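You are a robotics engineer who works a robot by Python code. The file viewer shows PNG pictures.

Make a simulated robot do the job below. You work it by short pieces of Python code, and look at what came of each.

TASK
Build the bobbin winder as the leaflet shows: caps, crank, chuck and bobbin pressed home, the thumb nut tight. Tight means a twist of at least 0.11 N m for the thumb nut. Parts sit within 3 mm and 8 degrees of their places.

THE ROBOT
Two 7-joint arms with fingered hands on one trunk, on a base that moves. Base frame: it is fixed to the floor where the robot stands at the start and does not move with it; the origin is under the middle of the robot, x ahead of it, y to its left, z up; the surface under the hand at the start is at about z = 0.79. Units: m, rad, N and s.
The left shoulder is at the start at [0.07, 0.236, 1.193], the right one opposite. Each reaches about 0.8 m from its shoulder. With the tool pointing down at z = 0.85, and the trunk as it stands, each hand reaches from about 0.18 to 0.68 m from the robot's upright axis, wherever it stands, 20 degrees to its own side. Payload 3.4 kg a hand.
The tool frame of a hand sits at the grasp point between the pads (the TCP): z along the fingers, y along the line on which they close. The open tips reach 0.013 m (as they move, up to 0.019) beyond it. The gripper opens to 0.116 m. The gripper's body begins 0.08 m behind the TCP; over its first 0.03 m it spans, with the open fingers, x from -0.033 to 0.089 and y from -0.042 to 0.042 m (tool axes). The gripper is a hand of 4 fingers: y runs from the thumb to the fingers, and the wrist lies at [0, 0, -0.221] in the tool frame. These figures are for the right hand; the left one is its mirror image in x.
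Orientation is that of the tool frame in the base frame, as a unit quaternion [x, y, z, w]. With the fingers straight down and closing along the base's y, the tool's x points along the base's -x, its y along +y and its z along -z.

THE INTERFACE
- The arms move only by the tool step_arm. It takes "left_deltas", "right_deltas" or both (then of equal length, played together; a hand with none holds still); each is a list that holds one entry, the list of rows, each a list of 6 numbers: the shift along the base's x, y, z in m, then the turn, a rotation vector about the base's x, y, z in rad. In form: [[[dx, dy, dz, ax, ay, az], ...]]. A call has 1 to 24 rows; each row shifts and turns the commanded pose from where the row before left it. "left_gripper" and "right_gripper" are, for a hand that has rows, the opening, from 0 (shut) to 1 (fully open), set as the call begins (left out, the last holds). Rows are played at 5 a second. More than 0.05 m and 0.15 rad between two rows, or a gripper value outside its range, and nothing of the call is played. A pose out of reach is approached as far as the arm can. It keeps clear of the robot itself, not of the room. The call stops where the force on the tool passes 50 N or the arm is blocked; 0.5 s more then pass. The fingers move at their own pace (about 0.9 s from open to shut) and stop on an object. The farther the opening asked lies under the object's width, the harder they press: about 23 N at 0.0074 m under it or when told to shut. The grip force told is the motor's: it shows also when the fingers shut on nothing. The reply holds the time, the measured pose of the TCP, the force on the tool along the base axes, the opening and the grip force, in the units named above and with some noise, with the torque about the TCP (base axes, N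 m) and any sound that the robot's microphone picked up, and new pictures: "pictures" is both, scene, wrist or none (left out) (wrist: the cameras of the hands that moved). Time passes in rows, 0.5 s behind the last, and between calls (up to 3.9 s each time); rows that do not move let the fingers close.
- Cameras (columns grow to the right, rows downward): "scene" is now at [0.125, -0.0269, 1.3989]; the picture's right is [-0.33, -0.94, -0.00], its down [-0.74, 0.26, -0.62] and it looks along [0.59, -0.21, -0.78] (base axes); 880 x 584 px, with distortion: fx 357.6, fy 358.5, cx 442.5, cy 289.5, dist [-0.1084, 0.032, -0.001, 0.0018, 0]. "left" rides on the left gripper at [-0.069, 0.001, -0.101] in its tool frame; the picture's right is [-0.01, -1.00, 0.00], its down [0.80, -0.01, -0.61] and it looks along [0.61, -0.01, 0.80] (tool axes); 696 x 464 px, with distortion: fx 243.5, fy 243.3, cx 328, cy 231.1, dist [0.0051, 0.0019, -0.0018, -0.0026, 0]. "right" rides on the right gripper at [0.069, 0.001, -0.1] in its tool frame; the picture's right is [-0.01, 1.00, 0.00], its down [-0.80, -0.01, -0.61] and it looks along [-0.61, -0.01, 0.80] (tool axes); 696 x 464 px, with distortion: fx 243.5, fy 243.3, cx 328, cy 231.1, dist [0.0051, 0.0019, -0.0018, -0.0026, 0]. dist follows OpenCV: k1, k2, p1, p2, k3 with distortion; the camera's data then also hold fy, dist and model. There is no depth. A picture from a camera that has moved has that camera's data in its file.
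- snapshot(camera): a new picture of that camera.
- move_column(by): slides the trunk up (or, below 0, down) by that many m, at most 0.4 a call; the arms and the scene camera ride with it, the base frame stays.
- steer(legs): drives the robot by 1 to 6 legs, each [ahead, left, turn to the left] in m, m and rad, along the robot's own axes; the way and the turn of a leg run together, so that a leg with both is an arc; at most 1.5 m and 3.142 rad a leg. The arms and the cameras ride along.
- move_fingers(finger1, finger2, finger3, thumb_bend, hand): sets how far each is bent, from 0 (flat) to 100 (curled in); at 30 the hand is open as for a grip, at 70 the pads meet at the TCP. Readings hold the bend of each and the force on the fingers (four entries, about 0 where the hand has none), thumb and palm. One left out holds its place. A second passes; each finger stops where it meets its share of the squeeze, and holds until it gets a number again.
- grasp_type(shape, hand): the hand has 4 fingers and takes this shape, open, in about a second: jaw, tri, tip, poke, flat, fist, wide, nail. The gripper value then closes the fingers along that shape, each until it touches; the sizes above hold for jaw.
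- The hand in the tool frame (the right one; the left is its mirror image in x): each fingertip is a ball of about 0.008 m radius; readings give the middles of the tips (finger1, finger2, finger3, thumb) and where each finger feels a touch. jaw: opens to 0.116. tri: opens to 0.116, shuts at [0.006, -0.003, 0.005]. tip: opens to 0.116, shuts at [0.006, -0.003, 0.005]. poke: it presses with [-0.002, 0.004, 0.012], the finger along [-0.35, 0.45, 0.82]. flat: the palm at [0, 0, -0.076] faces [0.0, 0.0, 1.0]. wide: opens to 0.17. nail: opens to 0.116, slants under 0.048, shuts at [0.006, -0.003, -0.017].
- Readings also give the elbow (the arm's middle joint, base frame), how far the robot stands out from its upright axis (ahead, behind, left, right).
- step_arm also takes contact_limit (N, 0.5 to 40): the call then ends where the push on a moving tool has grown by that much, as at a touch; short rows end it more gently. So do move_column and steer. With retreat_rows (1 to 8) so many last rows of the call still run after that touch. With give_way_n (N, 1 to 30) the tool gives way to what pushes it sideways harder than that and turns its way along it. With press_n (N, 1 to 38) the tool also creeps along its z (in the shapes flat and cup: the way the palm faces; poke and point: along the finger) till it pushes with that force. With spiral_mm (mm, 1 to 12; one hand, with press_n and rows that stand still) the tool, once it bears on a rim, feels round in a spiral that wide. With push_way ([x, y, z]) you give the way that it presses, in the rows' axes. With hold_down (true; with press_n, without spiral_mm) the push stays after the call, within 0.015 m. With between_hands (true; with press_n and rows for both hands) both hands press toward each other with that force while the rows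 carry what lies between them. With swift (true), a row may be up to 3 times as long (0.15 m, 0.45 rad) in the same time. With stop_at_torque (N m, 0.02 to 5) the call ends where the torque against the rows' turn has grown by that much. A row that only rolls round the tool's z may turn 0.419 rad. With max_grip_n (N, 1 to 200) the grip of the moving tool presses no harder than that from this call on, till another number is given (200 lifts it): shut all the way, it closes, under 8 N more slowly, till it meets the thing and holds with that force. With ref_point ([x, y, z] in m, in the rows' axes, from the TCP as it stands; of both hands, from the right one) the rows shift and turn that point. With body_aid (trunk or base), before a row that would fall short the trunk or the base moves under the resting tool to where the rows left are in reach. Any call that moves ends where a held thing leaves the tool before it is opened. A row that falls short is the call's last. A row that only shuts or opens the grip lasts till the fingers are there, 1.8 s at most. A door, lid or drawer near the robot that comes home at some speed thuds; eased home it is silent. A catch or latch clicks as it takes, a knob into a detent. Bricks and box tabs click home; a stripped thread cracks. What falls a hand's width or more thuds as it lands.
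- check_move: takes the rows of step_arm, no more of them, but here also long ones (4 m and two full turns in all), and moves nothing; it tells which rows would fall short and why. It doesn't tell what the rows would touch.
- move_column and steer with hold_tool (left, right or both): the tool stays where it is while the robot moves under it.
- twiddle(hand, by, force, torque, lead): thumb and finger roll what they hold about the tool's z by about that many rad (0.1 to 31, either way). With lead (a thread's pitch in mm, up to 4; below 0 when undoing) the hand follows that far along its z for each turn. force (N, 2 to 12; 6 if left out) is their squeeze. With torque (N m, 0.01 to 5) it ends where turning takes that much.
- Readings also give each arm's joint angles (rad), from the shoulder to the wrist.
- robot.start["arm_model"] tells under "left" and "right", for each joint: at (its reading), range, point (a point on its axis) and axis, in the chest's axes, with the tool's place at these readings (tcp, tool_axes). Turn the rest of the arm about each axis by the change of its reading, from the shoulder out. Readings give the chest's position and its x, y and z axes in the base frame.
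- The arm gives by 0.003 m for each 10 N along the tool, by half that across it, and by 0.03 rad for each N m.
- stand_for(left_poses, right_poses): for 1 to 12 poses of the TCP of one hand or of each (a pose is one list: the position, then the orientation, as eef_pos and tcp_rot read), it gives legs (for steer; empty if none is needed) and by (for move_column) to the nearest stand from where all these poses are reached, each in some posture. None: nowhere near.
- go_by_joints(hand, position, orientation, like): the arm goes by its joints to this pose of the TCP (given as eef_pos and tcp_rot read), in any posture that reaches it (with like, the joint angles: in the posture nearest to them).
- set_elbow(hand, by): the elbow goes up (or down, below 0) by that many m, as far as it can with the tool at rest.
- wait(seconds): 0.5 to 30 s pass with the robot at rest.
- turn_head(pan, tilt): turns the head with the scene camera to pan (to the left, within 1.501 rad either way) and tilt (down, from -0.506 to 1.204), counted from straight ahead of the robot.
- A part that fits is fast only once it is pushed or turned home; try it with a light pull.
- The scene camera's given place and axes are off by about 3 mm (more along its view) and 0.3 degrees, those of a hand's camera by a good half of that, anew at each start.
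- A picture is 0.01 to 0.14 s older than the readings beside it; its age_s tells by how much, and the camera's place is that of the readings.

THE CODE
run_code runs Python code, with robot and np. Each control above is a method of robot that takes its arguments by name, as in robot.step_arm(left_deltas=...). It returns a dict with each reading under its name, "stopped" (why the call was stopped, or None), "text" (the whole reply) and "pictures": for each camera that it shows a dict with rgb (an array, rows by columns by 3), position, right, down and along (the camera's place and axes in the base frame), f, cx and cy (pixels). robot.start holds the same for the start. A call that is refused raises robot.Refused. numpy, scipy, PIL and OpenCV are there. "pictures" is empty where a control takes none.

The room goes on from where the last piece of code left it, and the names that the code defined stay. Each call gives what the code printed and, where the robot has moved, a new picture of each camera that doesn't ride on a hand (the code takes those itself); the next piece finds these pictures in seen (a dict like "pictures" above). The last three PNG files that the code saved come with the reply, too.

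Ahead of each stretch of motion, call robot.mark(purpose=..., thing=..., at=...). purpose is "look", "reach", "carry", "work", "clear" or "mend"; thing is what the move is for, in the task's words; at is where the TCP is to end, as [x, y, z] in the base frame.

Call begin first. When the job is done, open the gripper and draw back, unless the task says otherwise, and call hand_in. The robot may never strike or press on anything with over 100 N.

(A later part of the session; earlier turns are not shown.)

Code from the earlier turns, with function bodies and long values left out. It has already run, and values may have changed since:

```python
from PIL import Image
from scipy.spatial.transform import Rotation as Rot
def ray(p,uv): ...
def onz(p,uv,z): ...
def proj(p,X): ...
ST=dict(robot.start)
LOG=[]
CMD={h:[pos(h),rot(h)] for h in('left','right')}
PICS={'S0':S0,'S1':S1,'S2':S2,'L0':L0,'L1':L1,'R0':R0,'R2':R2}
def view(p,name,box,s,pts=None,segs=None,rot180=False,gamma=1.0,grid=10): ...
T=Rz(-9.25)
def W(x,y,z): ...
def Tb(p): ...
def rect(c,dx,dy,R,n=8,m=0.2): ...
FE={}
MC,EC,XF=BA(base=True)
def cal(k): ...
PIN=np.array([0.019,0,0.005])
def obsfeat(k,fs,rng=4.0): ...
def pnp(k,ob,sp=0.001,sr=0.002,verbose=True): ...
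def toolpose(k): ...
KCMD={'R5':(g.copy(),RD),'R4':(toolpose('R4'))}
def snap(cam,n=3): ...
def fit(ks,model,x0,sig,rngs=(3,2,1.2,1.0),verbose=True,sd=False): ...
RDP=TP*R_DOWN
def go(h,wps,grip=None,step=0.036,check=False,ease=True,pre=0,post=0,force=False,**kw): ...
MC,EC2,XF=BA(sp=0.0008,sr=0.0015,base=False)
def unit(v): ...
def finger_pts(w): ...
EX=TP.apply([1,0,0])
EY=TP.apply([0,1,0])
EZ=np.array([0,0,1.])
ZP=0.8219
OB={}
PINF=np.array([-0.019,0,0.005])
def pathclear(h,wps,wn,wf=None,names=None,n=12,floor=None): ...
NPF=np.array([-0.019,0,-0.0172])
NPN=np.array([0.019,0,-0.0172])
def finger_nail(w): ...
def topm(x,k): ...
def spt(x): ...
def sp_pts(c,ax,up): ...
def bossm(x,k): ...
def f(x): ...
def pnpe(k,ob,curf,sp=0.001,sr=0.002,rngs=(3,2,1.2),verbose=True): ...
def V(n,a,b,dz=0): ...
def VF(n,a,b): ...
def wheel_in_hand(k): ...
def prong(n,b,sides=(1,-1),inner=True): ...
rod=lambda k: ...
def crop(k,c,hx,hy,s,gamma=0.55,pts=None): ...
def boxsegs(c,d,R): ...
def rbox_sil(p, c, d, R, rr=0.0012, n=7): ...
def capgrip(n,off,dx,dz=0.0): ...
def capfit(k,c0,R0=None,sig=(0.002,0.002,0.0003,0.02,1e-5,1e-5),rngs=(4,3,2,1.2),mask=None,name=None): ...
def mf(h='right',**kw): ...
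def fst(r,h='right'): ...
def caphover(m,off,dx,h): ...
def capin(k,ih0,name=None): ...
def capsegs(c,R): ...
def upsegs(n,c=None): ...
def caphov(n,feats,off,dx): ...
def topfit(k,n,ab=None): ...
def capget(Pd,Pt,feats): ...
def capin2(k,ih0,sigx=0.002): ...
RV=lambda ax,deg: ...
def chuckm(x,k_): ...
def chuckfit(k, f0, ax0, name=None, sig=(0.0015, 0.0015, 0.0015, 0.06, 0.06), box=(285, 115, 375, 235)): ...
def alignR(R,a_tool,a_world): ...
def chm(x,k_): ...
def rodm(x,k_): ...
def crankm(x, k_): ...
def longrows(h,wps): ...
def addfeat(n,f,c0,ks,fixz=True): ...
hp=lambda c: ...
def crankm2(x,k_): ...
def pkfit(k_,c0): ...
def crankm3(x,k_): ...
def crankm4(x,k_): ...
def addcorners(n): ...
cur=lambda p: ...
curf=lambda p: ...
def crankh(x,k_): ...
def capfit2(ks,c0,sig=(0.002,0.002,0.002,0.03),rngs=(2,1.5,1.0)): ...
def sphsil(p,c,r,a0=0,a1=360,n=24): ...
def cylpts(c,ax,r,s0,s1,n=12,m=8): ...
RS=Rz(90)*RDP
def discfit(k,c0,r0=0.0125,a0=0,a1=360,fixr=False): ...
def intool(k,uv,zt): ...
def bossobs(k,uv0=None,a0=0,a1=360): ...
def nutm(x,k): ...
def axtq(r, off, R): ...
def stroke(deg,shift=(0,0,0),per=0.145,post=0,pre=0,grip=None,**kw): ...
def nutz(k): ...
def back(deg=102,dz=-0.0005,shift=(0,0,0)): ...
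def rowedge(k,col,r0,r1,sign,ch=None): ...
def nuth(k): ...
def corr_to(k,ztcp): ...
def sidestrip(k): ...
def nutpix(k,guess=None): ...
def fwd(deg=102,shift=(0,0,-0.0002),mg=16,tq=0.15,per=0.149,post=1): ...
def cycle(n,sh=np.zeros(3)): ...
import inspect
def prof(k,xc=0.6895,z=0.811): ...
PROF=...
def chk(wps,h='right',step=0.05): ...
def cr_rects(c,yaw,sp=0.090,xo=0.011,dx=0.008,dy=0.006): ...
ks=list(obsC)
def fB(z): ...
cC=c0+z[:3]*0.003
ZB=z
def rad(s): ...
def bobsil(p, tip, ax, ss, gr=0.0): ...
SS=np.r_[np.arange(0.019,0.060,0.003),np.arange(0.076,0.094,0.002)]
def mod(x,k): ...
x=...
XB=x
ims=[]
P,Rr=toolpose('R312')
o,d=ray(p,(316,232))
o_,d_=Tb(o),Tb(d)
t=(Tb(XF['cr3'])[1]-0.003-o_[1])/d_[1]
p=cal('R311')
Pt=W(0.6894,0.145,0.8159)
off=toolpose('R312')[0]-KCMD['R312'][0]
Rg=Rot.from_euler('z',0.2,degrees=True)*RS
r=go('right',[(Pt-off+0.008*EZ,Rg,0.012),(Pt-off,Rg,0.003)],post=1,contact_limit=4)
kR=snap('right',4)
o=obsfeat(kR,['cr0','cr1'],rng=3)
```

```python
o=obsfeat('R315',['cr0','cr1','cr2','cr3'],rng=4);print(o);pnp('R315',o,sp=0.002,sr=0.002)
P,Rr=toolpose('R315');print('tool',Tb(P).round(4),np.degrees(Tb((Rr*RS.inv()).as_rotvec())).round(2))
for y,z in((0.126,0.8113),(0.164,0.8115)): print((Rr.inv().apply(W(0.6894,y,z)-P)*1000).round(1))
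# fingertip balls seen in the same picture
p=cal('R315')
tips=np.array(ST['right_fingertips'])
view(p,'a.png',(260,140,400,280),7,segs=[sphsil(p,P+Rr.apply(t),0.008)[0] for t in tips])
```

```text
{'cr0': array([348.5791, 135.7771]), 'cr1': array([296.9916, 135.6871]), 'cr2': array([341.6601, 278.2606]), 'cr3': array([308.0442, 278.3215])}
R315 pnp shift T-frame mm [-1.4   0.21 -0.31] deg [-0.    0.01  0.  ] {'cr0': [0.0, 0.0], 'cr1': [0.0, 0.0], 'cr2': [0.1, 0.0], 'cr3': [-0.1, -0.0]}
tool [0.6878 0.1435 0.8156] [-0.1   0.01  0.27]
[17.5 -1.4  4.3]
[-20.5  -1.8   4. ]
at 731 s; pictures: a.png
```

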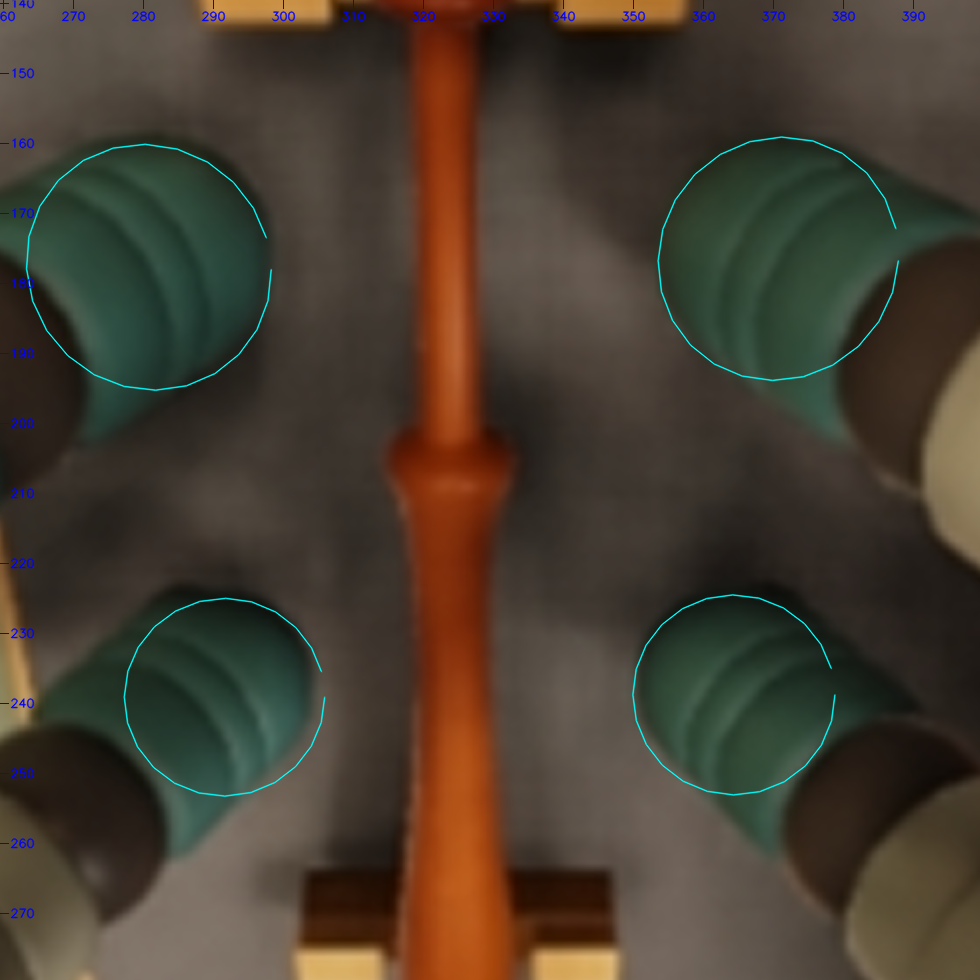

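```python
Pn=CMD['right'][0]+0.0014*EX+0.0008*EY
robot.mark(purpose='reach',thing='bobbin',at=Pn.tolist())
r=go('right',[(Pn,Rg)],post=1)
r=go('right',[],grip=0,pre=6,max_grip_n=7);fst(r)
kR=snap('right',4);print(kR)
view(cal(kR),'a.png',(260,110,400,310),5)
```

```text
[731.1] r cmd=[0.6897 0.145  0.8158] read-cmd=[-1.2  0.3 -1.6] cam-cmd=[-0.1 -0.3 -0.8] rot=[0.  0.2 0.1] F'=[0.3 0.6 0.2] Tq'=[0.02 0.01 0.03] w=0.0274 ff=[0.0, 0.0, 0.1, 0.0, 0.1, 0.0] stop=None
[733.7] r cmd=[0.6897 0.145  0.8158] read-cmd=[-1.5  0.2 -1.1] cam-cmd=[ 0.1 -0.2 -1.1] rot=[ 0.   0.1 -0. ] F'=[-0.1  0.1 -0.2] Tq'=[-0.01 -0.   -0.02] w=0.0032 ff=[5.9, 5.5, 6.5, 0.0, 5.4, 0.0] stop=None
[733.7] jaw w=0.0032 gf=6.8 bend=[71.0, 69.0, 70.0, 68.0] ff=[5.9, 5.5, 6.5, 0.0, 5.4, 0.0] F'=[-0.1  0.1 -0.2] tips=[[18.9, 7.1, 3.3], [-19.3, 9.4, 4.4], [-18.6, -8.6, 3.7], [18.9, -8.8, 4.2]] touch=[[0.0182, 0.001, 0.0028], [-0.0194, 0.0033, 0.0033], [-0.0177, -0.0024, 0.0032], [0.0192, -0.0029, 0.0027]]
R316
at 734 s; pictures: scene, a.png
```

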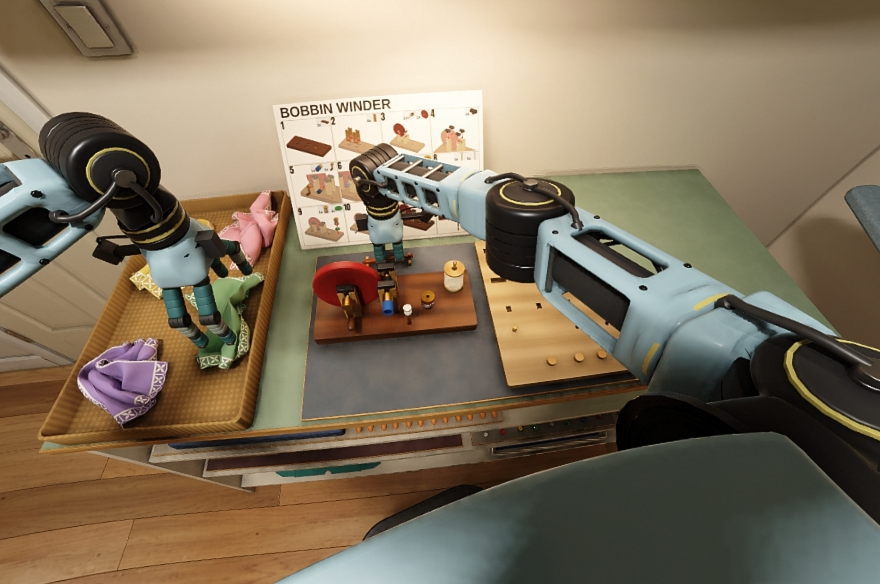

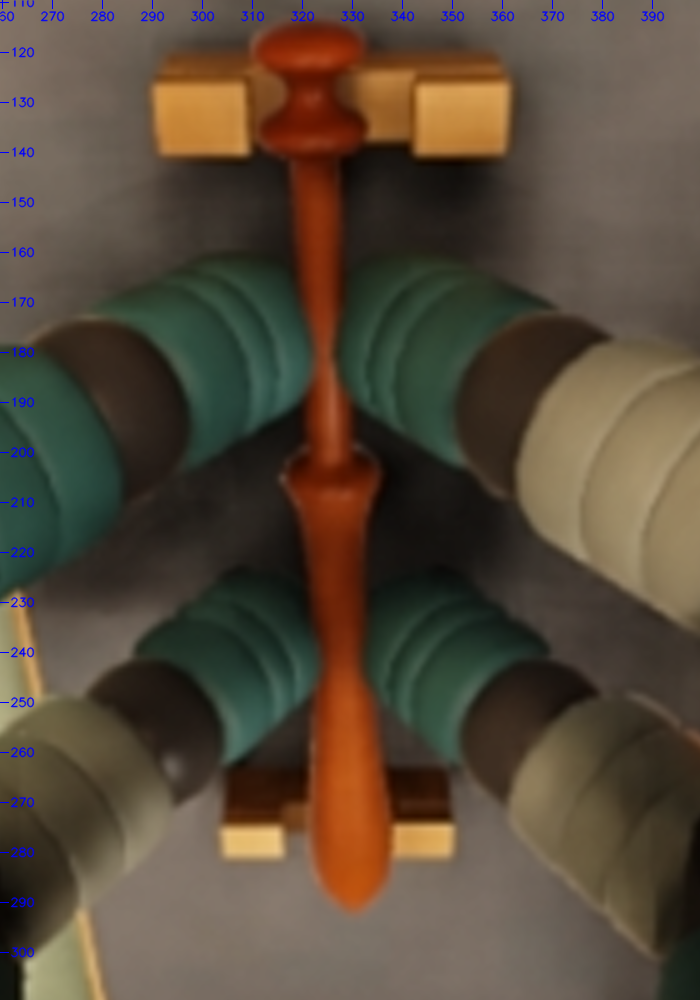

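```python
RZ=lambda a:Rot.from_euler('z',a,degrees=True)*RDP
p0=CMD['right'][0].copy()
wps=[(p0+0.02*EZ,Rg,0.008),(W(0.68,0.135,0.92),Rg,0.03),(W(0.64,0.11,0.945),RZ(72),0.03),(W(0.54,0.10,0.945),RZ(35),0.03),(W(0.45,0.135,0.935),RZ(8),0.03),(W(0.428,0.146,0.91),RZ(1.5),0.02)]
print(pathclear('right',wps,0.004,n=15))
# bobbin clearance along the path
P0,R0=CMD['right'];out={}
for w in wps:
    rv=(w[1]*R0.inv()).as_rotvec()
    for t in np.linspace(0,1,15):
        P=P0+(w[0]-P0)*t;R_=Rot.from_rotvec(rv*t)*R0
        B=P+R_.apply([[x_,0,0.004] for x_ in np.linspace(-0.062,0.048,23)])
        for n in OB:
            if n!='cradle':
                d=OB[n].query(B)[0].min()-0.005
                if d<0.025: out[n]=min(out.get(n,99),round(d*1000,1))
    P0,R0=w[0],w[1]
print(out)
go('right',wps,check=True)
```

```text
{'cradle': 8.9}
{'cap4': np.float64(24.3), 'cap1': np.float64(19.3), 'chuck': np.float64(12.5)}
22 every row is in reach
at 734 s; pictures: scene
```

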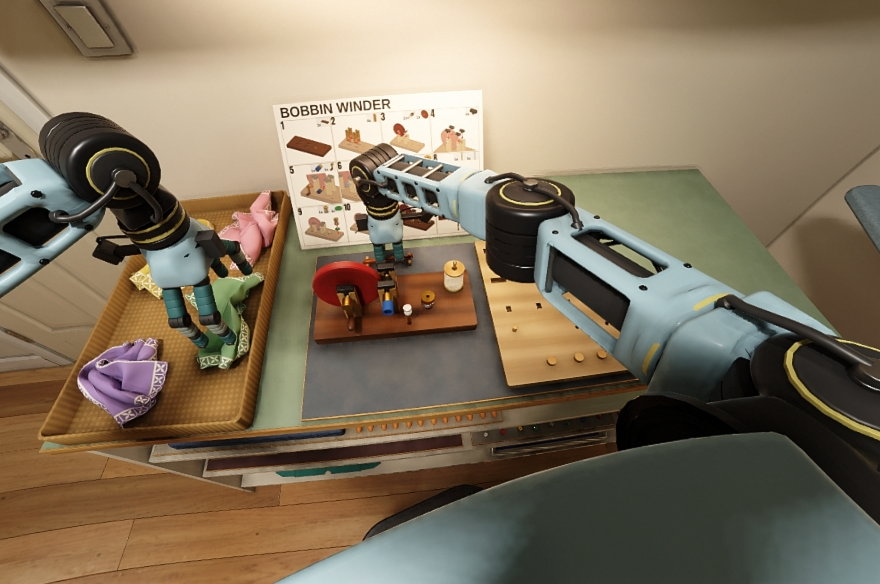

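```python
wps[-1]=(W(0.428,0.147,0.905),RZ(-1.5),0.02)
robot.mark(purpose='carry',thing='bobbin',at=wps[-1][0].tolist())
r=go('right',wps[:1]);fst(r)
ff=r['right_finger forces']
if min(ff[0],ff[1],ff[2],ff[4])>3 and not r['stopped'] and r['right_gripper_width']>0.002:
    kR0=snap('right',2)
    r=go('right',wps[1:]);fst(r)
kR=snap('right',4);kL=snap('left',4);kS=snap('scene',4);print(kR,kL,kS)
Image.fromarray(PICS[kR]['rgb'].astype(np.uint8)).save('b.png')
Image.fromarray(PICS[kL]['rgb'].astype(np.uint8)).save('c.png')
view(cal(kR),'a.png',(260,110,400,350),5)
```

```text
[735.0] r cmd=[0.6897 0.145  0.8358] read-cmd=[-0.1 -0.6 -1.5] cam-cmd=[-0.6  0.2 -0.7] rot=[-0.   0.1  0.1] F'=[0.6 0.2 0. ] Tq'=[ 0.01 -0.01 -0.03] w=0.0032 ff=[5.8, 6.0, 6.2, 0.0, 5.5, 0.0] stop=None
[735.0] jaw w=0.0032 gf=7.3 bend=[71.0, 69.0, 70.0, 68.0] ff=[5.8, 6.0, 6.2, 0.0, 5.5, 0.0] F'=[0.6 0.2 0. ] tips=[[19.3, 6.4, 4.3], [-19.3, 9.4, 4.4], [-19.6, -8.7, 3.6], [18.9, -8.8, 4.2]] touch=[[0.0183, 0.001, 0.0034], [-0.0189, 0.004, 0.0033], [-0.0183, -0.0033, 0.0023], [0.0195, -0.0029, 0.0014]]
[737.8] r cmd=[0.428 0.147 0.905] read-cmd=[204.2 -37.4  39. ] cam-cmd=[204.2 -38.   37.7] rot=[ 0.2 -0.3 70.4] F'=[ 0.6 -0.1  1.4] Tq'=[0.   0.05 0.  ] w=0.0 ff=[0.0, 0.0, 0.0, 0.0, 0.0, 0.1] stop=stopped in row 10 (right hand): the held thing left the tool; the comm heard: thud
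[737.8] jaw w=0.0 gf=4.1 bend=[71.0, 71.0, 71.0, 70.0] ff=[0.0, 0.0, 0.0, 0.0, 0.0, 0.1] F'=[ 0.6 -0.1  1.4] tips=[[18.5, 5.6, 5.0], [-18.3, 6.7, 4.6], [-19.2, -5.9, 5.5], [19.0, -5.8, 5.1]] touch=None
R318 L319 S320
at 738 s; pictures: scene, b.png, c.png, a.png
```

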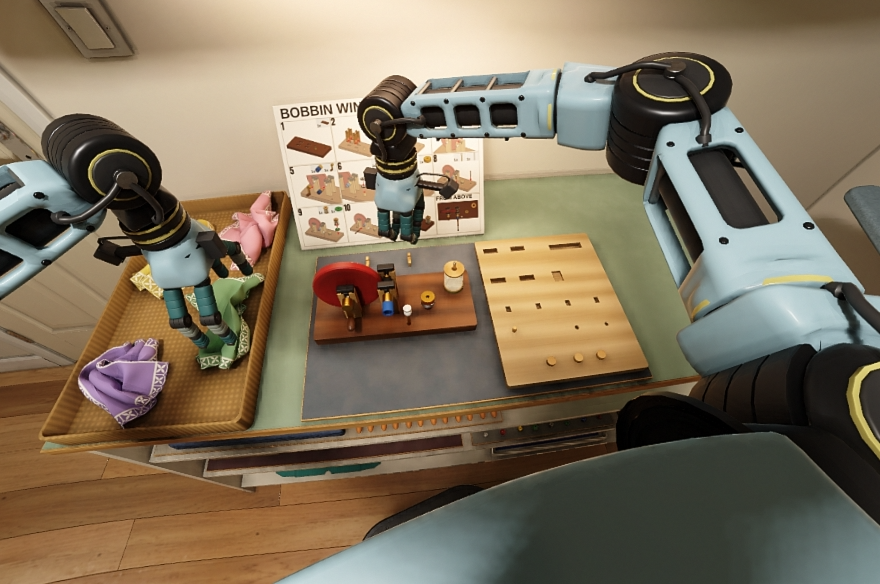

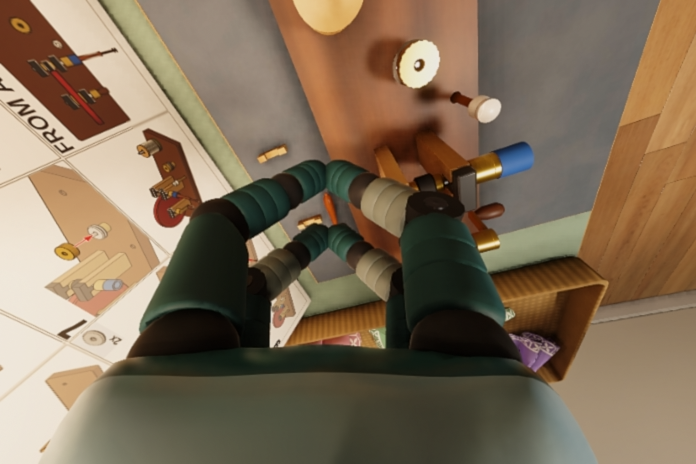

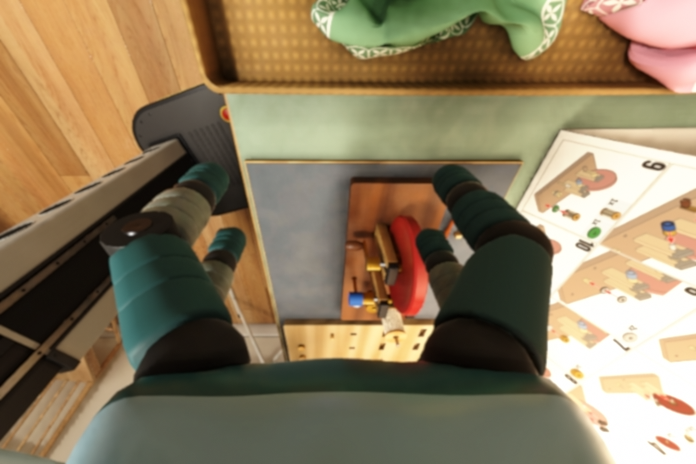

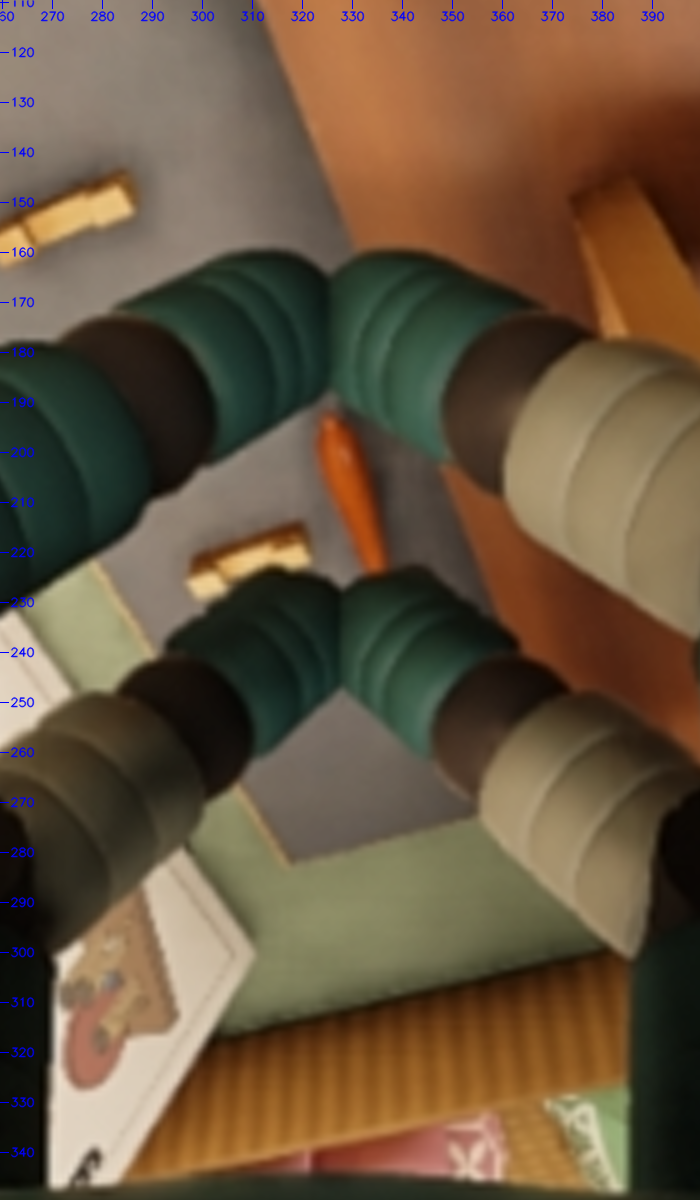

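```python
print(Tb(CMD['right'][0]),np.degrees(Tb((CMD['right'][1]*RDP.inv()).as_rotvec())))
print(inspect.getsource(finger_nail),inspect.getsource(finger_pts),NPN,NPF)
a=view(cal('R317'),None,(260,100,400,310),4);b=view(cal('R316'),None,(260,100,400,310),4)
Image.fromarray(np.hstack([b,a])).save('a.png')
view(cal('L319'),'b.png',(400,170,500,270),9)
view(cal('S320'),'c.png',(305,240,425,300),9)
print(type(LOG),len(LOG),LOG[-1] if isinstance(LOG[-1],str) else list(LOG[-1])[:50])
```

```text
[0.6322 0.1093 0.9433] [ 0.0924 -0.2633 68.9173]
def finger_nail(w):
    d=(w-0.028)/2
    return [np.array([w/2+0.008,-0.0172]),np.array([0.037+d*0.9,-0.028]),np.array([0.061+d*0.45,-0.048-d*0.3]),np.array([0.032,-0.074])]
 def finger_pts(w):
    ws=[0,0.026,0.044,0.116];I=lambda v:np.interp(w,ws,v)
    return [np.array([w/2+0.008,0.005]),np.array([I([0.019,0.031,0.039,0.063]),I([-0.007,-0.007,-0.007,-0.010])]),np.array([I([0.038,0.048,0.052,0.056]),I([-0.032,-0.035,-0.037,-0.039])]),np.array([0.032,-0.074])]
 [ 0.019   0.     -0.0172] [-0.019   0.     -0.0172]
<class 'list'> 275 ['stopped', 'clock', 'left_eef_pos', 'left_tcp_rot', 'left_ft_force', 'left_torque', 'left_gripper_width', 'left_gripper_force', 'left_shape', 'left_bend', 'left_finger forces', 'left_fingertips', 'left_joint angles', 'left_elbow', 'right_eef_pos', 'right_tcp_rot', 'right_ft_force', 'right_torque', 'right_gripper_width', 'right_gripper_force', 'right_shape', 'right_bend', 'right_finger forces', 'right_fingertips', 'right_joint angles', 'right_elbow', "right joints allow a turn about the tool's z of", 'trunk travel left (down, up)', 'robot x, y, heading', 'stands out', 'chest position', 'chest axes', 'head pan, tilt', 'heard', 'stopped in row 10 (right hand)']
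at 738 s; pictures: a.png, b.png, c.png
```

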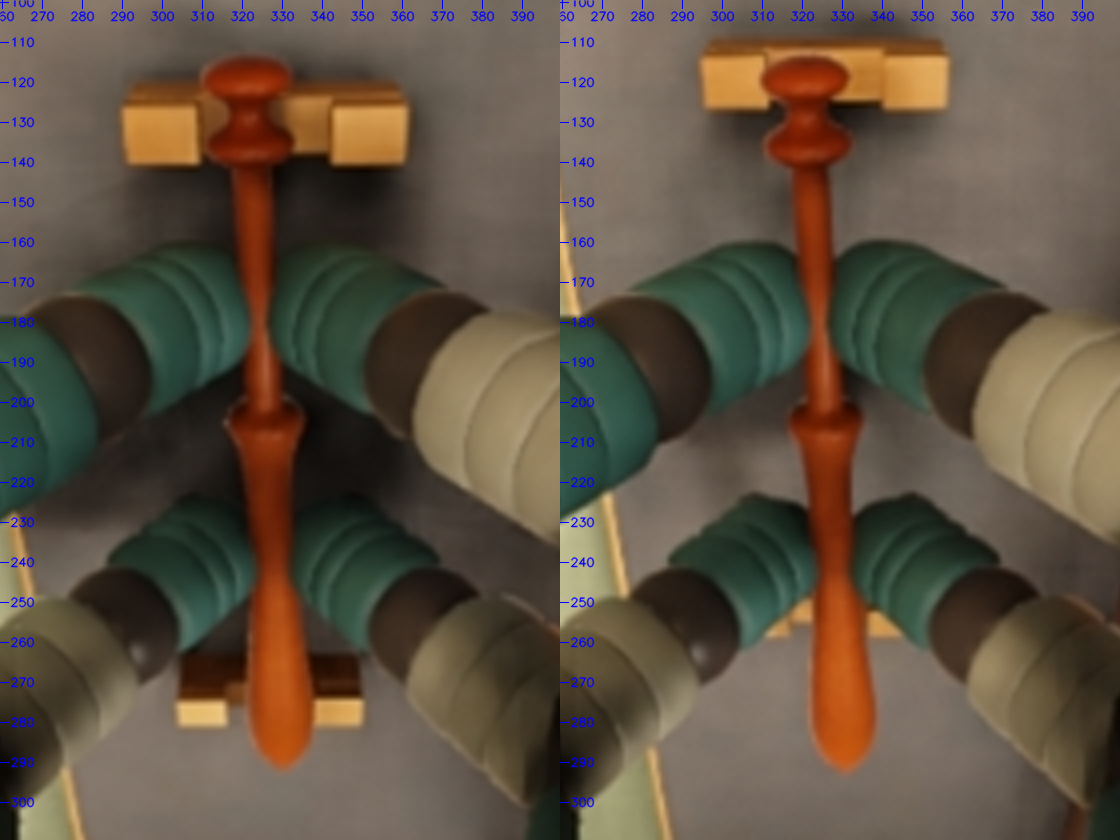

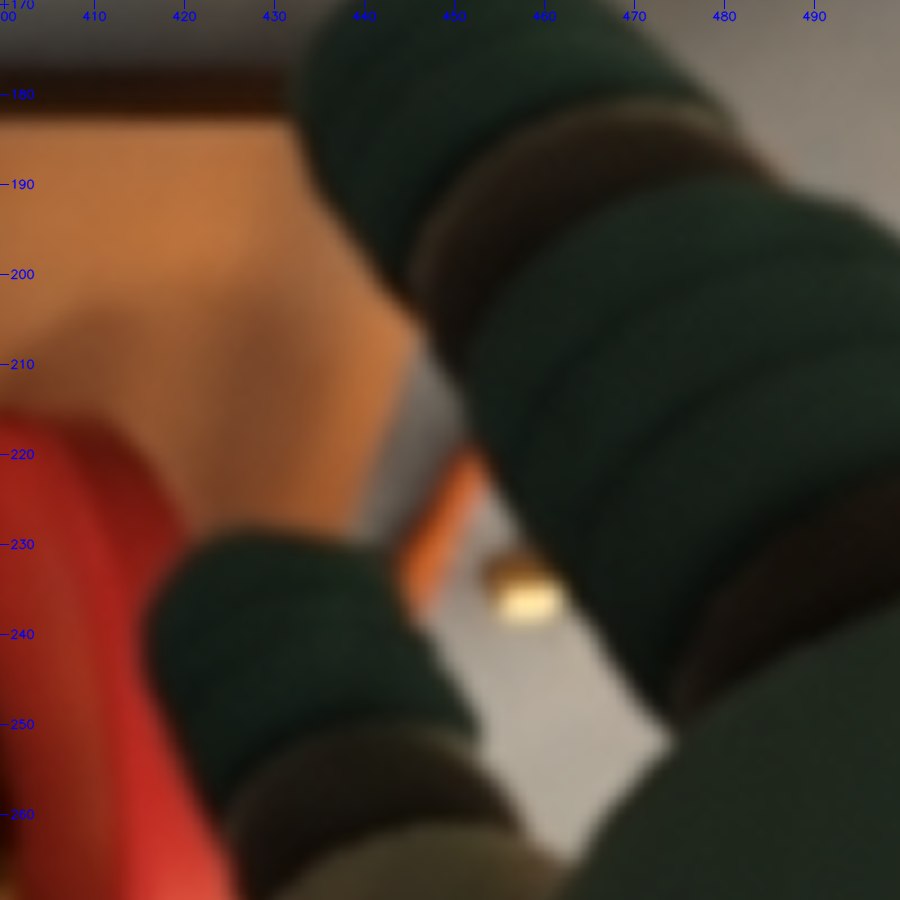

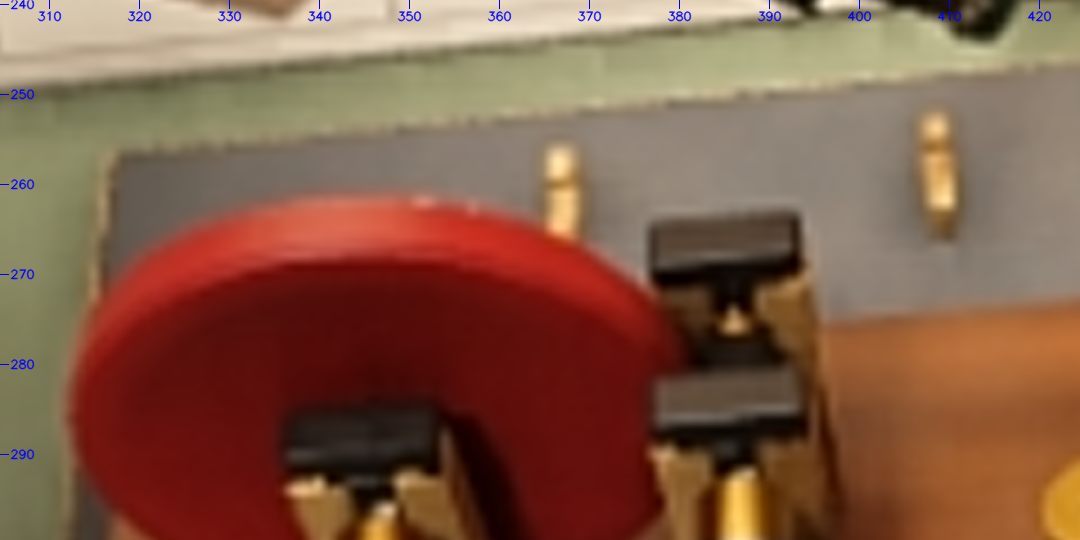

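```python
o=obsfeat('R318',['cr0','cr1'],rng=4);o['nt']=np.array([417.5,64.5]);print(o, proj(cal('R318'),XF['nt']))
o.pop('nt');pnp('R318',o)
p=cal('R318')
for uv,z in(((325.6,192),0.8055),((327.5,203),0.805),((334.5,223),0.805)): print(Tb(onz(p,uv,z)).round(4))
p=cal('L319')
for uv,z in(((452.2,221),0.805),((445.5,234),0.805)): print(Tb(onz(p,uv,z)).round(4))
print('plate back edge',Tb(onz(cal('R318'),(313,110),ZP)),Tb(onz(cal('R318'),(365,224),ZP)),Tb(onz(cal('L319'),(440,225),ZP)))
for i,r in enumerate(LOG):
    for h in('right','left'):
        if h+'_gripper_force' in r and r[h+'_gripper_force']>2 and r['clock']<330:
            t=r.get(h+'_touch');
            print(i,r['clock'],h[0],r[h+'_shape'],Tb(r[h+'_eef_pos']).round(3),r[h+'_gripper_width'],r[h+'_gripper_force'],r[h+'_finger forces'],(np.array(t)*1000).round(1).tolist() if t is not None and not isinstance(t,str) else t,(r['stopped'] or '')[-60:][:30])
```

```text
{'cr0': array([281.3946, 150.6969]), 'cr1': array([261.4887, 158.8491]), 'nt': array([417.5,  64.5])} [[421.967   64.6512]]
R318 pnp shift T-frame mm [-0.39  0.34 -0.08] deg [0.02 0.02 0.01] {'cr0': [0.0, 0.1], 'cr1': [0.1, -0.1]}
[0.6562 0.1655 0.8055]
[0.6595 0.1797 0.805 ]
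[0.6618 0.2089 0.805 ]
[0.662  0.2236 0.805 ]
[0.6595 0.1991 0.805 ]
plate back edge [0.6343 0.0824 0.8219] [0.6262 0.2111 0.8219] [0.6363 0.2286 0.8219]
Traceback (most recent call last):
  File "code273", line 12, in <module>
    print(i,r['clock'],h[0],r[h+'_shape'],Tb(r[h+'_eef_pos']).round(3),r[h+'_gripper_width'],r[h+'_gripper_force'],r[h+'_finger forces'],(np.array(t)*1000).round(1).tolist() if t is not None and not isinstance(t,str) else t,(r['stopped'] or '')[-60:][:30])
                                                                                                                                          ~~~~~~~~^^^
ValueError: setting an array element with a sequence. The requested array has an inhomogeneous shape after 1 dimensions. The detected shape was (4,) + inhomogeneous part.
at 738 s; pictures: none, as the robot has not moved
```

```python
def tt(t):
    if t is None: return None
    return [ (np.array(a)*1000).round(0).astype(int).tolist() if a is not None and len(a)==3 else None for a in t]
for i,r in enumerate(LOG):
    for h in('right','left'):
        if h+'_gripper_force' in r and r[h+'_gripper_force']>2 and 90<r['clock']<440:
            print(i,r['clock'],h[0],r[h+'_shape'],Tb(r[h+'_eef_pos']).round(3),r[h+'_gripper_width'],r[h+'_gripper_force'],[round(f) for f in r[h+'_finger forces']],tt(r.get(h+'_touch')),(r['stopped'] or '')[30:60],r.get('heard',''))
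```

```text
[19, 4, -17], [-19, 9, -16], [-19, -10, -18], [19, -4, -19]]  
71 155.8 r nail [0.552 0.145 0.87 ] 0.0075 13.5 [11, 12, 12, 0, 11, 0] [[19, 4, -18], [-19, 9, -17], [-19, -9, -17], [20, -4, -18]] : the force on the tool change 
76 167.7 r tip [ 0.68  -0.234  0.908] 0.0109 22.3 [22, 20, 20, 0, 22, 0] [[18, 7, 4], [-19, 7, 4], [-19, -7, 4], [19, -7, 3]]  
77 169.3 r tip [ 0.682 -0.233  0.954] 0.0109 23.2 [22, 20, 20, 0, 22, 0] [[19, 7, 4], [-19, 8, 4], [-19, -7, 4], [19, -7, 4]]  
78 174.7 r tip [0.569 0.218 0.965] 0.0109 22.5 [20, 22, 22, 0, 20, 0] [[18, 7, 3], [-19, 7, 4], [-20, -7, 4], [19, -7, 3]]  
79 178.3 r tip [0.568 0.215 0.932] 0.011 23.2 [21, 23, 23, 0, 21, 0] [[19, 7, 4], [-19, 7, 4], [-19, -7, 4], [19, -6, 4]] : the force on the tool change 
83 189.2 r fingers [ 0.514 -0.073  0.833] 0.0447 5.4 [0, 4, 7, 0, 0, 0] [None, [-18, 14, 8], [-19, -27, 17], None]  
84 190.9 r fingers [ 0.514 -0.072  0.833] 0.0447 3.9 [0, 3, 4, 0, 0, 0] [None, [-19, 13, 8], [-18, -26, 16], None]  
90 213.1 r tip [ 0.512 -0.074  0.83 ] 0.0234 10.2 [4, 9, 9, 0, 2, 0] [[21, 8, 1], [-19, 16, 5], [-18, -14, 4], [23, -7, 1]]  the held thing left the tool; 
91 214.1 r fingers [ 0.512 -0.076  0.829] 0.0225 9.0 [0, 9, 9, 0, 0, 0] [None, [-19, 16, 5], [-19, -13, 4], None]  
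92 215.1 r fingers [ 0.512 -0.075  0.843] 0.0223 9.1 [0, 9, 9, 0, 0, 0] [None, [-19, 16, 5], [-19, -13, 4], None]  
93 218.0 r fingers [0.53  0.146 0.925] 0.0222 9.0 [0, 9, 9, 0, 0, 0] [None, [-18, 16, 4], [-19, -14, 3], None]  
94 220.7 r fingers [0.526 0.148 0.913] 0.0222 9.3 [0, 9, 10, 0, 0, 0] [None, [-19, 16, 4], [-20, -15, 5], None]  the force on the tool changed snap
95 222.2 r fingers [0.528 0.147 0.912] 0.0222 10.0 [0, 10, 11, 0, 0, 0] [None, [-20, 16, 4], [-20, -13, 4], None]  
97 230.9 r tip [0.528 0.146 0.924] 0.009 15.2 [0, 15, 14, 0, 0, 0] [None, [-20, 16, 14], [-20, -14, 14], None]  
98 232.8 r tip [0.532 0.146 0.922] 0.009 15.9 [0, 15, 21, 0, 0, 0] [None, [-20, 16, 14], [-18, -13, 12], None]  the force on the tool changed 
99 234.2 r tip [0.528 0.146 0.926] 0.009 15.5 [0, 14, 18, 0, 0, 0] [None, [-20, 16, 14], [-20, -13, 13], None]  
100 235.7 r tip [0.528 0.146 0.923] 0.009 15.6 [0, 14, 20, 0, 0, 0] [None, [-20, 17, 14], [-19, -13, 13], None]  the force on the tool changed 
104 243.6 r fingers [ 0.514 -0.133  0.833] 0.036 4.0 [0, 4, 5, 0, 0, 0] [None, [-19, 14, 8], [-19, -16, 8], None]  
105 244.8 r fingers [ 0.514 -0.133  0.846] 0.036 4.5 [0, 4, 4, 0, 0, 0] [None, [-19, 14, 8], [-19, -16, 8], None]  
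112 266.0 r tip [ 0.556 -0.194  0.829] 0.0215 12.1 [12, 0, 0, 0, 13, 0] [[19, 16, 5], None, None, [17, -14, 4]]  
113 271.1 r tip [0.609 0.218 0.931] 0.0219 12.6 [13, 0, 0, 0, 13, 0] [[19, 16, 4], None, None, [17, -14, 4]]  
114 274.2 r tip [0.608 0.215 0.913] 0.0222 13.2 [14, 0, 0, 0, 15, 0] [[19, 16, 4], None, None, [18, -14, 4]] : the force on the tool change snap
118 285.3 r tip [ 0.557 -0.254  0.829] 0.0214 10.1 [12, 0, 0, 0, 12, 0] [[19, 16, 6], None, None, [18, -14, 4]]  
119 290.6 r tip [0.609 0.144 0.929] 0.021 8.8 [10, 0, 0, 0, 10, 0] [[19, 15, 5], None, None, [18, -15, 4]]  
120 293.3 r tip [0.611 0.146 0.913] 0.0213 9.5 [11, 0, 0, 0, 11, 0] [[19, 15, 5], None, None, [18, -15, 4]] : the force on the tool change snap
124 304.2 r tip [ 0.572 -0.099  0.834] 0.0093 22.8 [20, 0, 0, 0, 20, 0] [[18, 9, 4], None, None, [18, -7, 4]]  
125 305.4 r tip [ 0.574 -0.101  0.849] 0.0093 22.7 [20, 0, 0, 0, 20, 0] [[18, 10, 4], None, None, [18, -7, 4]]  
130 316.4 r tip [0.467 0.094 0.813] 0.0101 10.5 [11, 0, 0, 0, 8, 0] [[19, 10, 6], None, None, [18, -8, 4]]  
131 319.0 r tip [0.49  0.148 0.891] 0.0095 9.8 [8, 0, 0, 0, 8, 0] [[19, 10, 4], None, None, [18, -9, 4]]  
132 321.8 r tip [0.509 0.148 0.892] 0.0095 9.5 [9, 0, 0, 0, 9, 0] [[17, 10, 4], None, None, [18, -9, 4]]  
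133 324.4 r tip [0.516 0.148 0.892] 0.0098 17.9 [16, 0, 0, 0, 16, 0] [[18, 9, 4], None, None, [18, -9, 5]]  the force on the tool changed snap
134 326.0 r tip [0.507 0.147 0.892] 0.0098 17.9 [16, 0, 0, 0, 16, 0] [[18, 8, 4], None, None, [18, -8, 4]]  
138 334.7 r tip [ 0.471 -0.073  0.84 ] 0.0126 14.1 [12, 12, 12, 0, 13, 0] [[19, 10, 4], [-19, 7, 4], [-19, -7, 5], [19, -8, 3]]  
139 336.0 r tip [ 0.47  -0.073  0.854] 0.0127 13.8 [13, 12, 12, 0, 12, 0] [[19, 10, 4], [-20, 7, 3], [-19, -8, 5], [20, -8, 4]]  
140 340.3 r tip [0.495 0.217 0.872] 0.013 9.9 [10, 8, 8, 0, 10, 0] [[18, 11, 5], [-19, 6, 5], [-21, -7, 5], [18, -8, 4]]  
141 343.7 r tip [0.517 0.217 0.873] 0.0138 13.8 [15, 10, 10, 0, 14, 0] [[17, 9, 4], [-19, 8, 4], [-20, -7, 6], [19, -8, 4]] : the force on the tool change 
142 345.7 r tip [0.522 0.217 0.872] 0.0138 13.5 [15, 10, 10, 0, 16, 0] [[16, 10, 4], [-19, 7, 4], [-19, -8, 5], [18, -9, 4]]  
143 346.5 r tip [0.522 0.217 0.872] 0.0138 14.4 [15, 10, 10, 0, 15, 0] [[17, 10, 4], [-19, 8, 4], [-21, -7, 5], [19, -8, 4]]  
144 351.0 r tip [0.521 0.216 0.873] 0.0138 14.0 [14, 10, 10, 0, 16, 0] [[18, 9, 4], [-19, 6, 4], [-20, -7, 5], [17, -8, 4]]  
144 351.0 l jaw [0.641 0.218 0.894] 0.0 16.5 [0, 0, 0, 0, 0, 0] None  
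145 354.3 r tip [0.517 0.216 0.872] 0.0138 13.7 [14, 10, 10, 0, 15, 0] [[18, 9, 3], [-19, 7, 3], [-20, -5, 4], [17, -8, 4]]  the force on the tool changed 
145 354.3 l jaw [0.624 0.217 0.895] 0.0 23.1 [0, 0, 0, 0, 0, 0] None  the force on the tool changed 
146 355.1 r tip [0.517 0.216 0.872] 0.014 23.2 [21, 18, 17, 0, 22, 0] [[18, 9, 3], [-20, 7, 5], [-20, -6, 5], [17, -8, 4]]  
146 355.1 l jaw [0.624 0.217 0.894] 0.0 22.7 [0, 0, 0, 0, 0, 0] None  
147 357.3 r tip [0.516 0.215 0.876] 0.0135 23.1 [19, 16, 16, 0, 19, 0] [[17, 7, 3], [-22, 5, 7], [-23, -4, 8], [17, -6, 3]] the force on the tool changed  pop, pop
147 357.3 l jaw [0.616 0.216 0.893] 0.0 23.1 [0, 1, 1, 0, 0, 0] [None, [26, 17, -10], [27, -12, -14], None] the force on the tool changed  pop, pop
148 358.6 r tip [0.516 0.215 0.876] 0.0134 23.1 [18, 15, 15, 0, 18, 0] [[17, 7, 3], [-23, 5, 8], [-23, -5, 8], [17, -6, 3]]  
148 358.6 l jaw [0.627 0.216 0.893] 0.0 23.5 [0, 0, 0, 0, 0, 0] None  
149 360.7 l jaw [0.628 0.216 0.893] 0.0 22.8 [0, 0, 0, 0, 0, 0] None  
150 362.1 l jaw [0.627 0.216 0.893] 0.0 23.2 [0, 0, 0, 0, 0, 0] None  
154 374.8 l jaw [0.57  0.217 0.911] 0.0275 9.1 [8, 8, 7, 0, 8, 0] [[-19, 15, 4], [19, 14, 4], [19, -17, 4], [-19, -15, 4]]  snap
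155 375.7 l jaw [0.569 0.216 0.917] 0.0275 8.8 [8, 7, 7, 0, 8, 0] [[-19, 15, 4], [18, 14, 4], [19, -16, 4], [-19, -15, 4]]  
156 376.6 l jaw [0.571 0.217 0.916] 0.0275 8.9 [8, 8, 7, 0, 8, 0] [[-18, 15, 4], [19, 14, 3], [19, -16, 5], [-19, -15, 4]]  
157 378.2 l jaw [0.572 0.217 0.911] 0.0277 17.2 [16, 16, 15, 0, 16, 0] [[-19, 16, 4], [19, 14, 4], [19, -16, 4], [-19, -15, 3]]  
158 379.8 l jaw [0.573 0.217 0.909] 0.0279 16.6 [17, 18, 16, 0, 17, 0] [[-19, 15, 4], [18, 14, 4], [19, -17, 3], [-19, -15, 3]]  snap
170 407.2 r nail [ 0.567 -0.104  0.807] 0.0045 5.4 [0, 4, 4, 0, 0, 0] [None, [-19, 10, -12], [-21, -13, -11], None]  the held thing left the tool; 
171 408.3 r nail [ 0.568 -0.103  0.823] 0.004 4.7 [0, 4, 4, 0, 0, 0] [None, [-18, 12, -11], [-22, -12, -12], None]  
172 410.6 r nail [0.555 0.058 0.847] 0.004 5.3 [0, 5, 4, 0, 0, 0] [None, [-19, 12, -10], [-21, -12, -11], None]  
173 412.7 r nail [0.554 0.056 0.837] 0.0039 6.6 [0, 5, 4, 0, 0, 0] [None, [-20, 11, -12], [-21, -11, -10], None]  
174 414.1 r nail [0.552 0.055 0.827] 0.0039 4.7 [0, 5, 5, 0, 0, 0] [None, [-19, 11, -11], [-22, -11, -11], None]  
179 423.4 r nail [ 0.623 -0.079  0.806] 0.0032 5.0 [0, 4, 4, 0, 0, 0] [None, [-22, 11, -10], [-19, -12, -12], None]  the held thing left the tool; 
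180 424.4 r nail [ 0.624 -0.079  0.823] 0.0036 5.0 [0, 4, 4, 0, 0, 0] [None, [-21, 11, -11], [-19, -13, -11], None]  
181 426.5 r nail [0.555 0.058 0.844] 0.0036 4.9 [0, 4, 4, 0, 0, 0] [None, [-21, 10, -11], [-19, -12, -11], None]  
182 428.0 r nail [0.554 0.058 0.838] 0.0033 4.8 [0, 4, 4, 0, 0, 0] [None, [-21, 12, -11], [-19, -12, -11], None]  
183 429.1 r nail [0.554 0.056 0.832] 0.0033 4.8 [0, 4, 4, 0, 0, 0] [None, [-21, 11, -11], [-19, -11, -11], None]
at 738 s; pictures: none, as the robot has not moved
```

```python
for i,r in enumerate(LOG):
    h='right'
    if h+'_gripper_force' in r and 48<=i<=74:
        print(i,r['clock'],h[0],r[h+'_shape'],Tb(r[h+'_eef_pos']).round(3),r[h+'_gripper_width'],r[h+'_gripper_force'],[round(f) for f in r[h+'_finger forces']],Tb(r[h+'_ft_force']).round(1),tt(r.get(h+'_touch')),tt(r[h+'_fingertips'])[0],(r['stopped'] or '')[30:60],r.get('heard',''))
print([ (k,PICS[k]['_read'][0].round(3).tolist()) for k in PICS if k[0]=='R' and 60<int(k[1:])<100])
```

```text
48 110.2 r nail [ 0.583 -0.196  0.811] 0.0275 0.1 [0, 0, 0, 0, 0, 0] [0.2 0.2 0.2] None [19, 22, -17]  
49 112.0 r nail [ 0.583 -0.193  0.806] 0.0281 0.1 [0, 1, 1, 0, 1, 0] [ 0.4 -0.6  2.1] [[18, 20, -8], [-20, 21, -8], [-21, -20, -8], [18, -21, -9]] [19, 22, -17]  
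50 114.2 r nail [ 0.583 -0.194  0.805] 0.0069 5.1 [3, 4, 4, 0, 3, 0] [0.8 0.1 4. ] [[19, 3, -15], [-19, 8, -16], [-20, -9, -17], [19, -3, -15]] [19, 8, -19]  
51 115.3 r nail [ 0.583 -0.193  0.815] 0.002 5.2 [0, 0, 0, 0, 0, 0] [ 0.8 -0.4 -0.5] None [19, 6, -20]  the held thing left the tool; 
52 116.3 r nail [ 0.584 -0.194  0.818] 0.0 4.8 [0, 0, 0, 0, 0, 0] [0.3 0.4 2.8] None [19, 6, -16]  
53 118.6 r nail [ 0.584 -0.194  0.807] 0.026 0.0 [1, 0, 1, 0, 1, 0] [ 1.2 -0.   4.4] [[18, 18, -8], [-20, 19, -8], [-19, -19, -8], [18, -19, -8]] [19, 21, -17]  
54 120.1 r nail [ 0.584 -0.194  0.807] 0.0266 0.1 [1, 2, 1, 0, 3, 0] [-0.5 -0.1  7.6] [[17, 19, -8], [-18, 18, -9], [-19, -19, -9], [18, -19, -9]] [19, 21, -18]  
55 122.3 r nail [ 0.584 -0.194  0.805] 0.0073 5.2 [2, 4, 7, 0, 1, 0] [0.9 0.5 5.1] [[20, 5, -15], [-18, 10, -15], [-20, -10, -13], [18, -1, -16]] [19, 11, -19]  
56 123.3 r nail [ 0.584 -0.194  0.805] 0.0073 4.8 [2, 4, 7, 0, 1, 0] [ 0.6 -0.8  4.9] [[20, 5, -16], [-19, 9, -15], [-19, -11, -13], [18, -1, -16]] [19, 11, -19]  
57 124.2 r nail [ 0.584 -0.194  0.805] 0.0071 5.0 [2, 5, 4, 0, 1, 0] [-0.5  0.4  2.3] [[19, 4, -15], [-18, 10, -15], [-19, -7, -16], [19, -1, -16]] [19, 11, -19]  
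58 125.2 r nail [ 0.584 -0.194  0.806] 0.0066 4.9 [1, 4, 3, 0, 1, 0] [ 0.2 -0.4  0.6] [[19, 6, -15], [-18, 8, -17], [-19, -8, -16], [18, -2, -14]] [19, 11, -18]  
59 126.3 r nail [ 0.583 -0.193  0.807] 0.0063 4.4 [0, 3, 3, 0, 0, 0] [ 1.6 -0.5  0.9] [None, [-18, 8, -16], [-20, -8, -16], None] [18, 10, -20]  
60 127.2 r nail [ 0.583 -0.194  0.808] 0.0062 4.8 [0, 3, 3, 0, 0, 0] [-0.1 -0.3  0.2] [None, [-18, 8, -16], [-19, -8, -16], None] [19, 10, -19]  
61 129.4 r nail [ 0.581 -0.194  0.812] 0.0232 0.1 [0, 0, 0, 0, 0, 0] [ 0.5 -0.   0.6] None [19, 20, -18]  
62 131.4 r nail [ 0.582 -0.192  0.81 ] 0.0229 0.1 [0, 6, 6, 0, 0, 0] [-1.  -1.  13.4] [None, [-23, 17, -9], [-23, -17, -9], None] [19, 20, -18]  
63 134.8 r nail [ 0.582 -0.195  0.806] 0.0049 16.1 [13, 12, 14, 0, 14, 0] [-1.6 -2.9  6.7] [[18, 4, -10], [-19, 8, -18], [-18, -9, -18], [15, -4, -10]] [19, 8, -18]  
64 136.9 r nail [ 0.581 -0.193  0.821] 0.004 16.0 [13, 9, 9, 0, 13, 0] [ 0.9  0.  -0.3] [[18, 4, -10], [-19, 8, -17], [-19, -8, -16], [16, -4, -10]] [19, 8, -18]  
65 140.1 r nail [0.555 0.052 0.917] 0.0 16.1 [0, 0, 0, 0, 0, 0] [-0.5 -1.  -0.5] None [19, 5, -20] : the held thing left the tool thud
66 142.9 r nail [0.555 0.052 0.917] 0.0 15.9 [0, 0, 0, 0, 0, 0] [-0.4 -0.2  0.4] None [19, 5, -18]  
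67 144.3 r nail [0.555 0.047 0.833] 0.0257 0.0 [0, 0, 0, 0, 0, 0] [-0.   0.9 -0.2] None [19, 21, -17]  
68 146.3 r nail [0.553 0.049 0.815] 0.0261 0.1 [0, 0, 0, 0, 0, 0] [ 1.1  0.1 -0.2] [None, [-12, 27, -20], None, None] [19, 21, -17]  the force on the tool changed 
69 149.6 r nail [0.553 0.048 0.813] 0.0075 16.1 [10, 14, 12, 0, 10, 0] [1.5 0.8 3. ] [[19, 5, -18], [-18, 10, -17], [-19, -9, -18], [19, -4, -18]] [20, 9, -18]  
70 153.1 r nail [0.552 0.147 0.892] 0.0069 10.9 [9, 10, 10, 0, 9, 0] [ 0.   0.  -0.3] [[19, 4, -17], [-19, 9, -16], [-19, -10, -18], [19, -4, -19]] [20, 9, -18]  
71 155.8 r nail [0.552 0.145 0.87 ] 0.0075 13.5 [11, 12, 12, 0, 11, 0] [-0.4  0.6 -0.2] [[19, 4, -18], [-19, 9, -17], [-19, -9, -17], [20, -4, -18]] [18, 9, -19] : the force on the tool change 
72 159.1 r nail [0.562 0.085 0.959] 0.0259 0.0 [0, 0, 0, 0, 0, 0] [-0.6  0.1  0.8] None [19, 21, -16]  
73 160.0 r tip [0.562 0.085 0.958] 0.1126 0.1 [0, 0, 0, 0, 0, 0] [ 0.9  0.7 -0.1] None [19, 66, 6]  
74 163.2 r tip [ 0.679 -0.233  0.949] 0.0277 0.0 [0, 0, 0, 0, 0, 0] [-0.3 -0.  -0.1] None [19, 22, 5]  
[('R61', [0.546, -0.286, 0.805]), ('R62', [0.546, -0.286, 0.805]), ('R63', [0.546, -0.286, 0.805]), ('R64', [0.545, -0.285, 0.806]), ('R65', [0.545, -0.285, 0.807]), ('R66', [0.545, -0.285, 0.808]), ('R67', [0.543, -0.283, 0.81]), ('R68', [0.543, -0.286, 0.806]), ('R69', [0.543, -0.284, 0.821]), ('R70', [0.556, -0.038, 0.917]), ('R73', [0.557, -0.038, 0.917]), ('R76', [0.555, -0.043, 0.833]), ('R77', [0.553, -0.04, 0.815]), ('R78', [0.553, -0.041, 0.813]), ('R79', [0.569, 0.056, 0.892]), ('R82', [0.568, 0.055, 0.87]), ('R83', [0.569, -0.006, 0.958]), ('R86', [0.632, -0.339, 0.949]), ('R87', [0.634, -0.339, 0.909]), ('R88', [0.633, -0.34, 0.908]), ('R89', [0.636, -0.34, 0.954]), ('R91', [0.596, 0.123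, 0.965]), ('R94', [0.595, 0.121, 0.932]), ('R99', [0.595, 0.121, 0.932])]
at 738 s; pictures: none, as the robot has not moved
```

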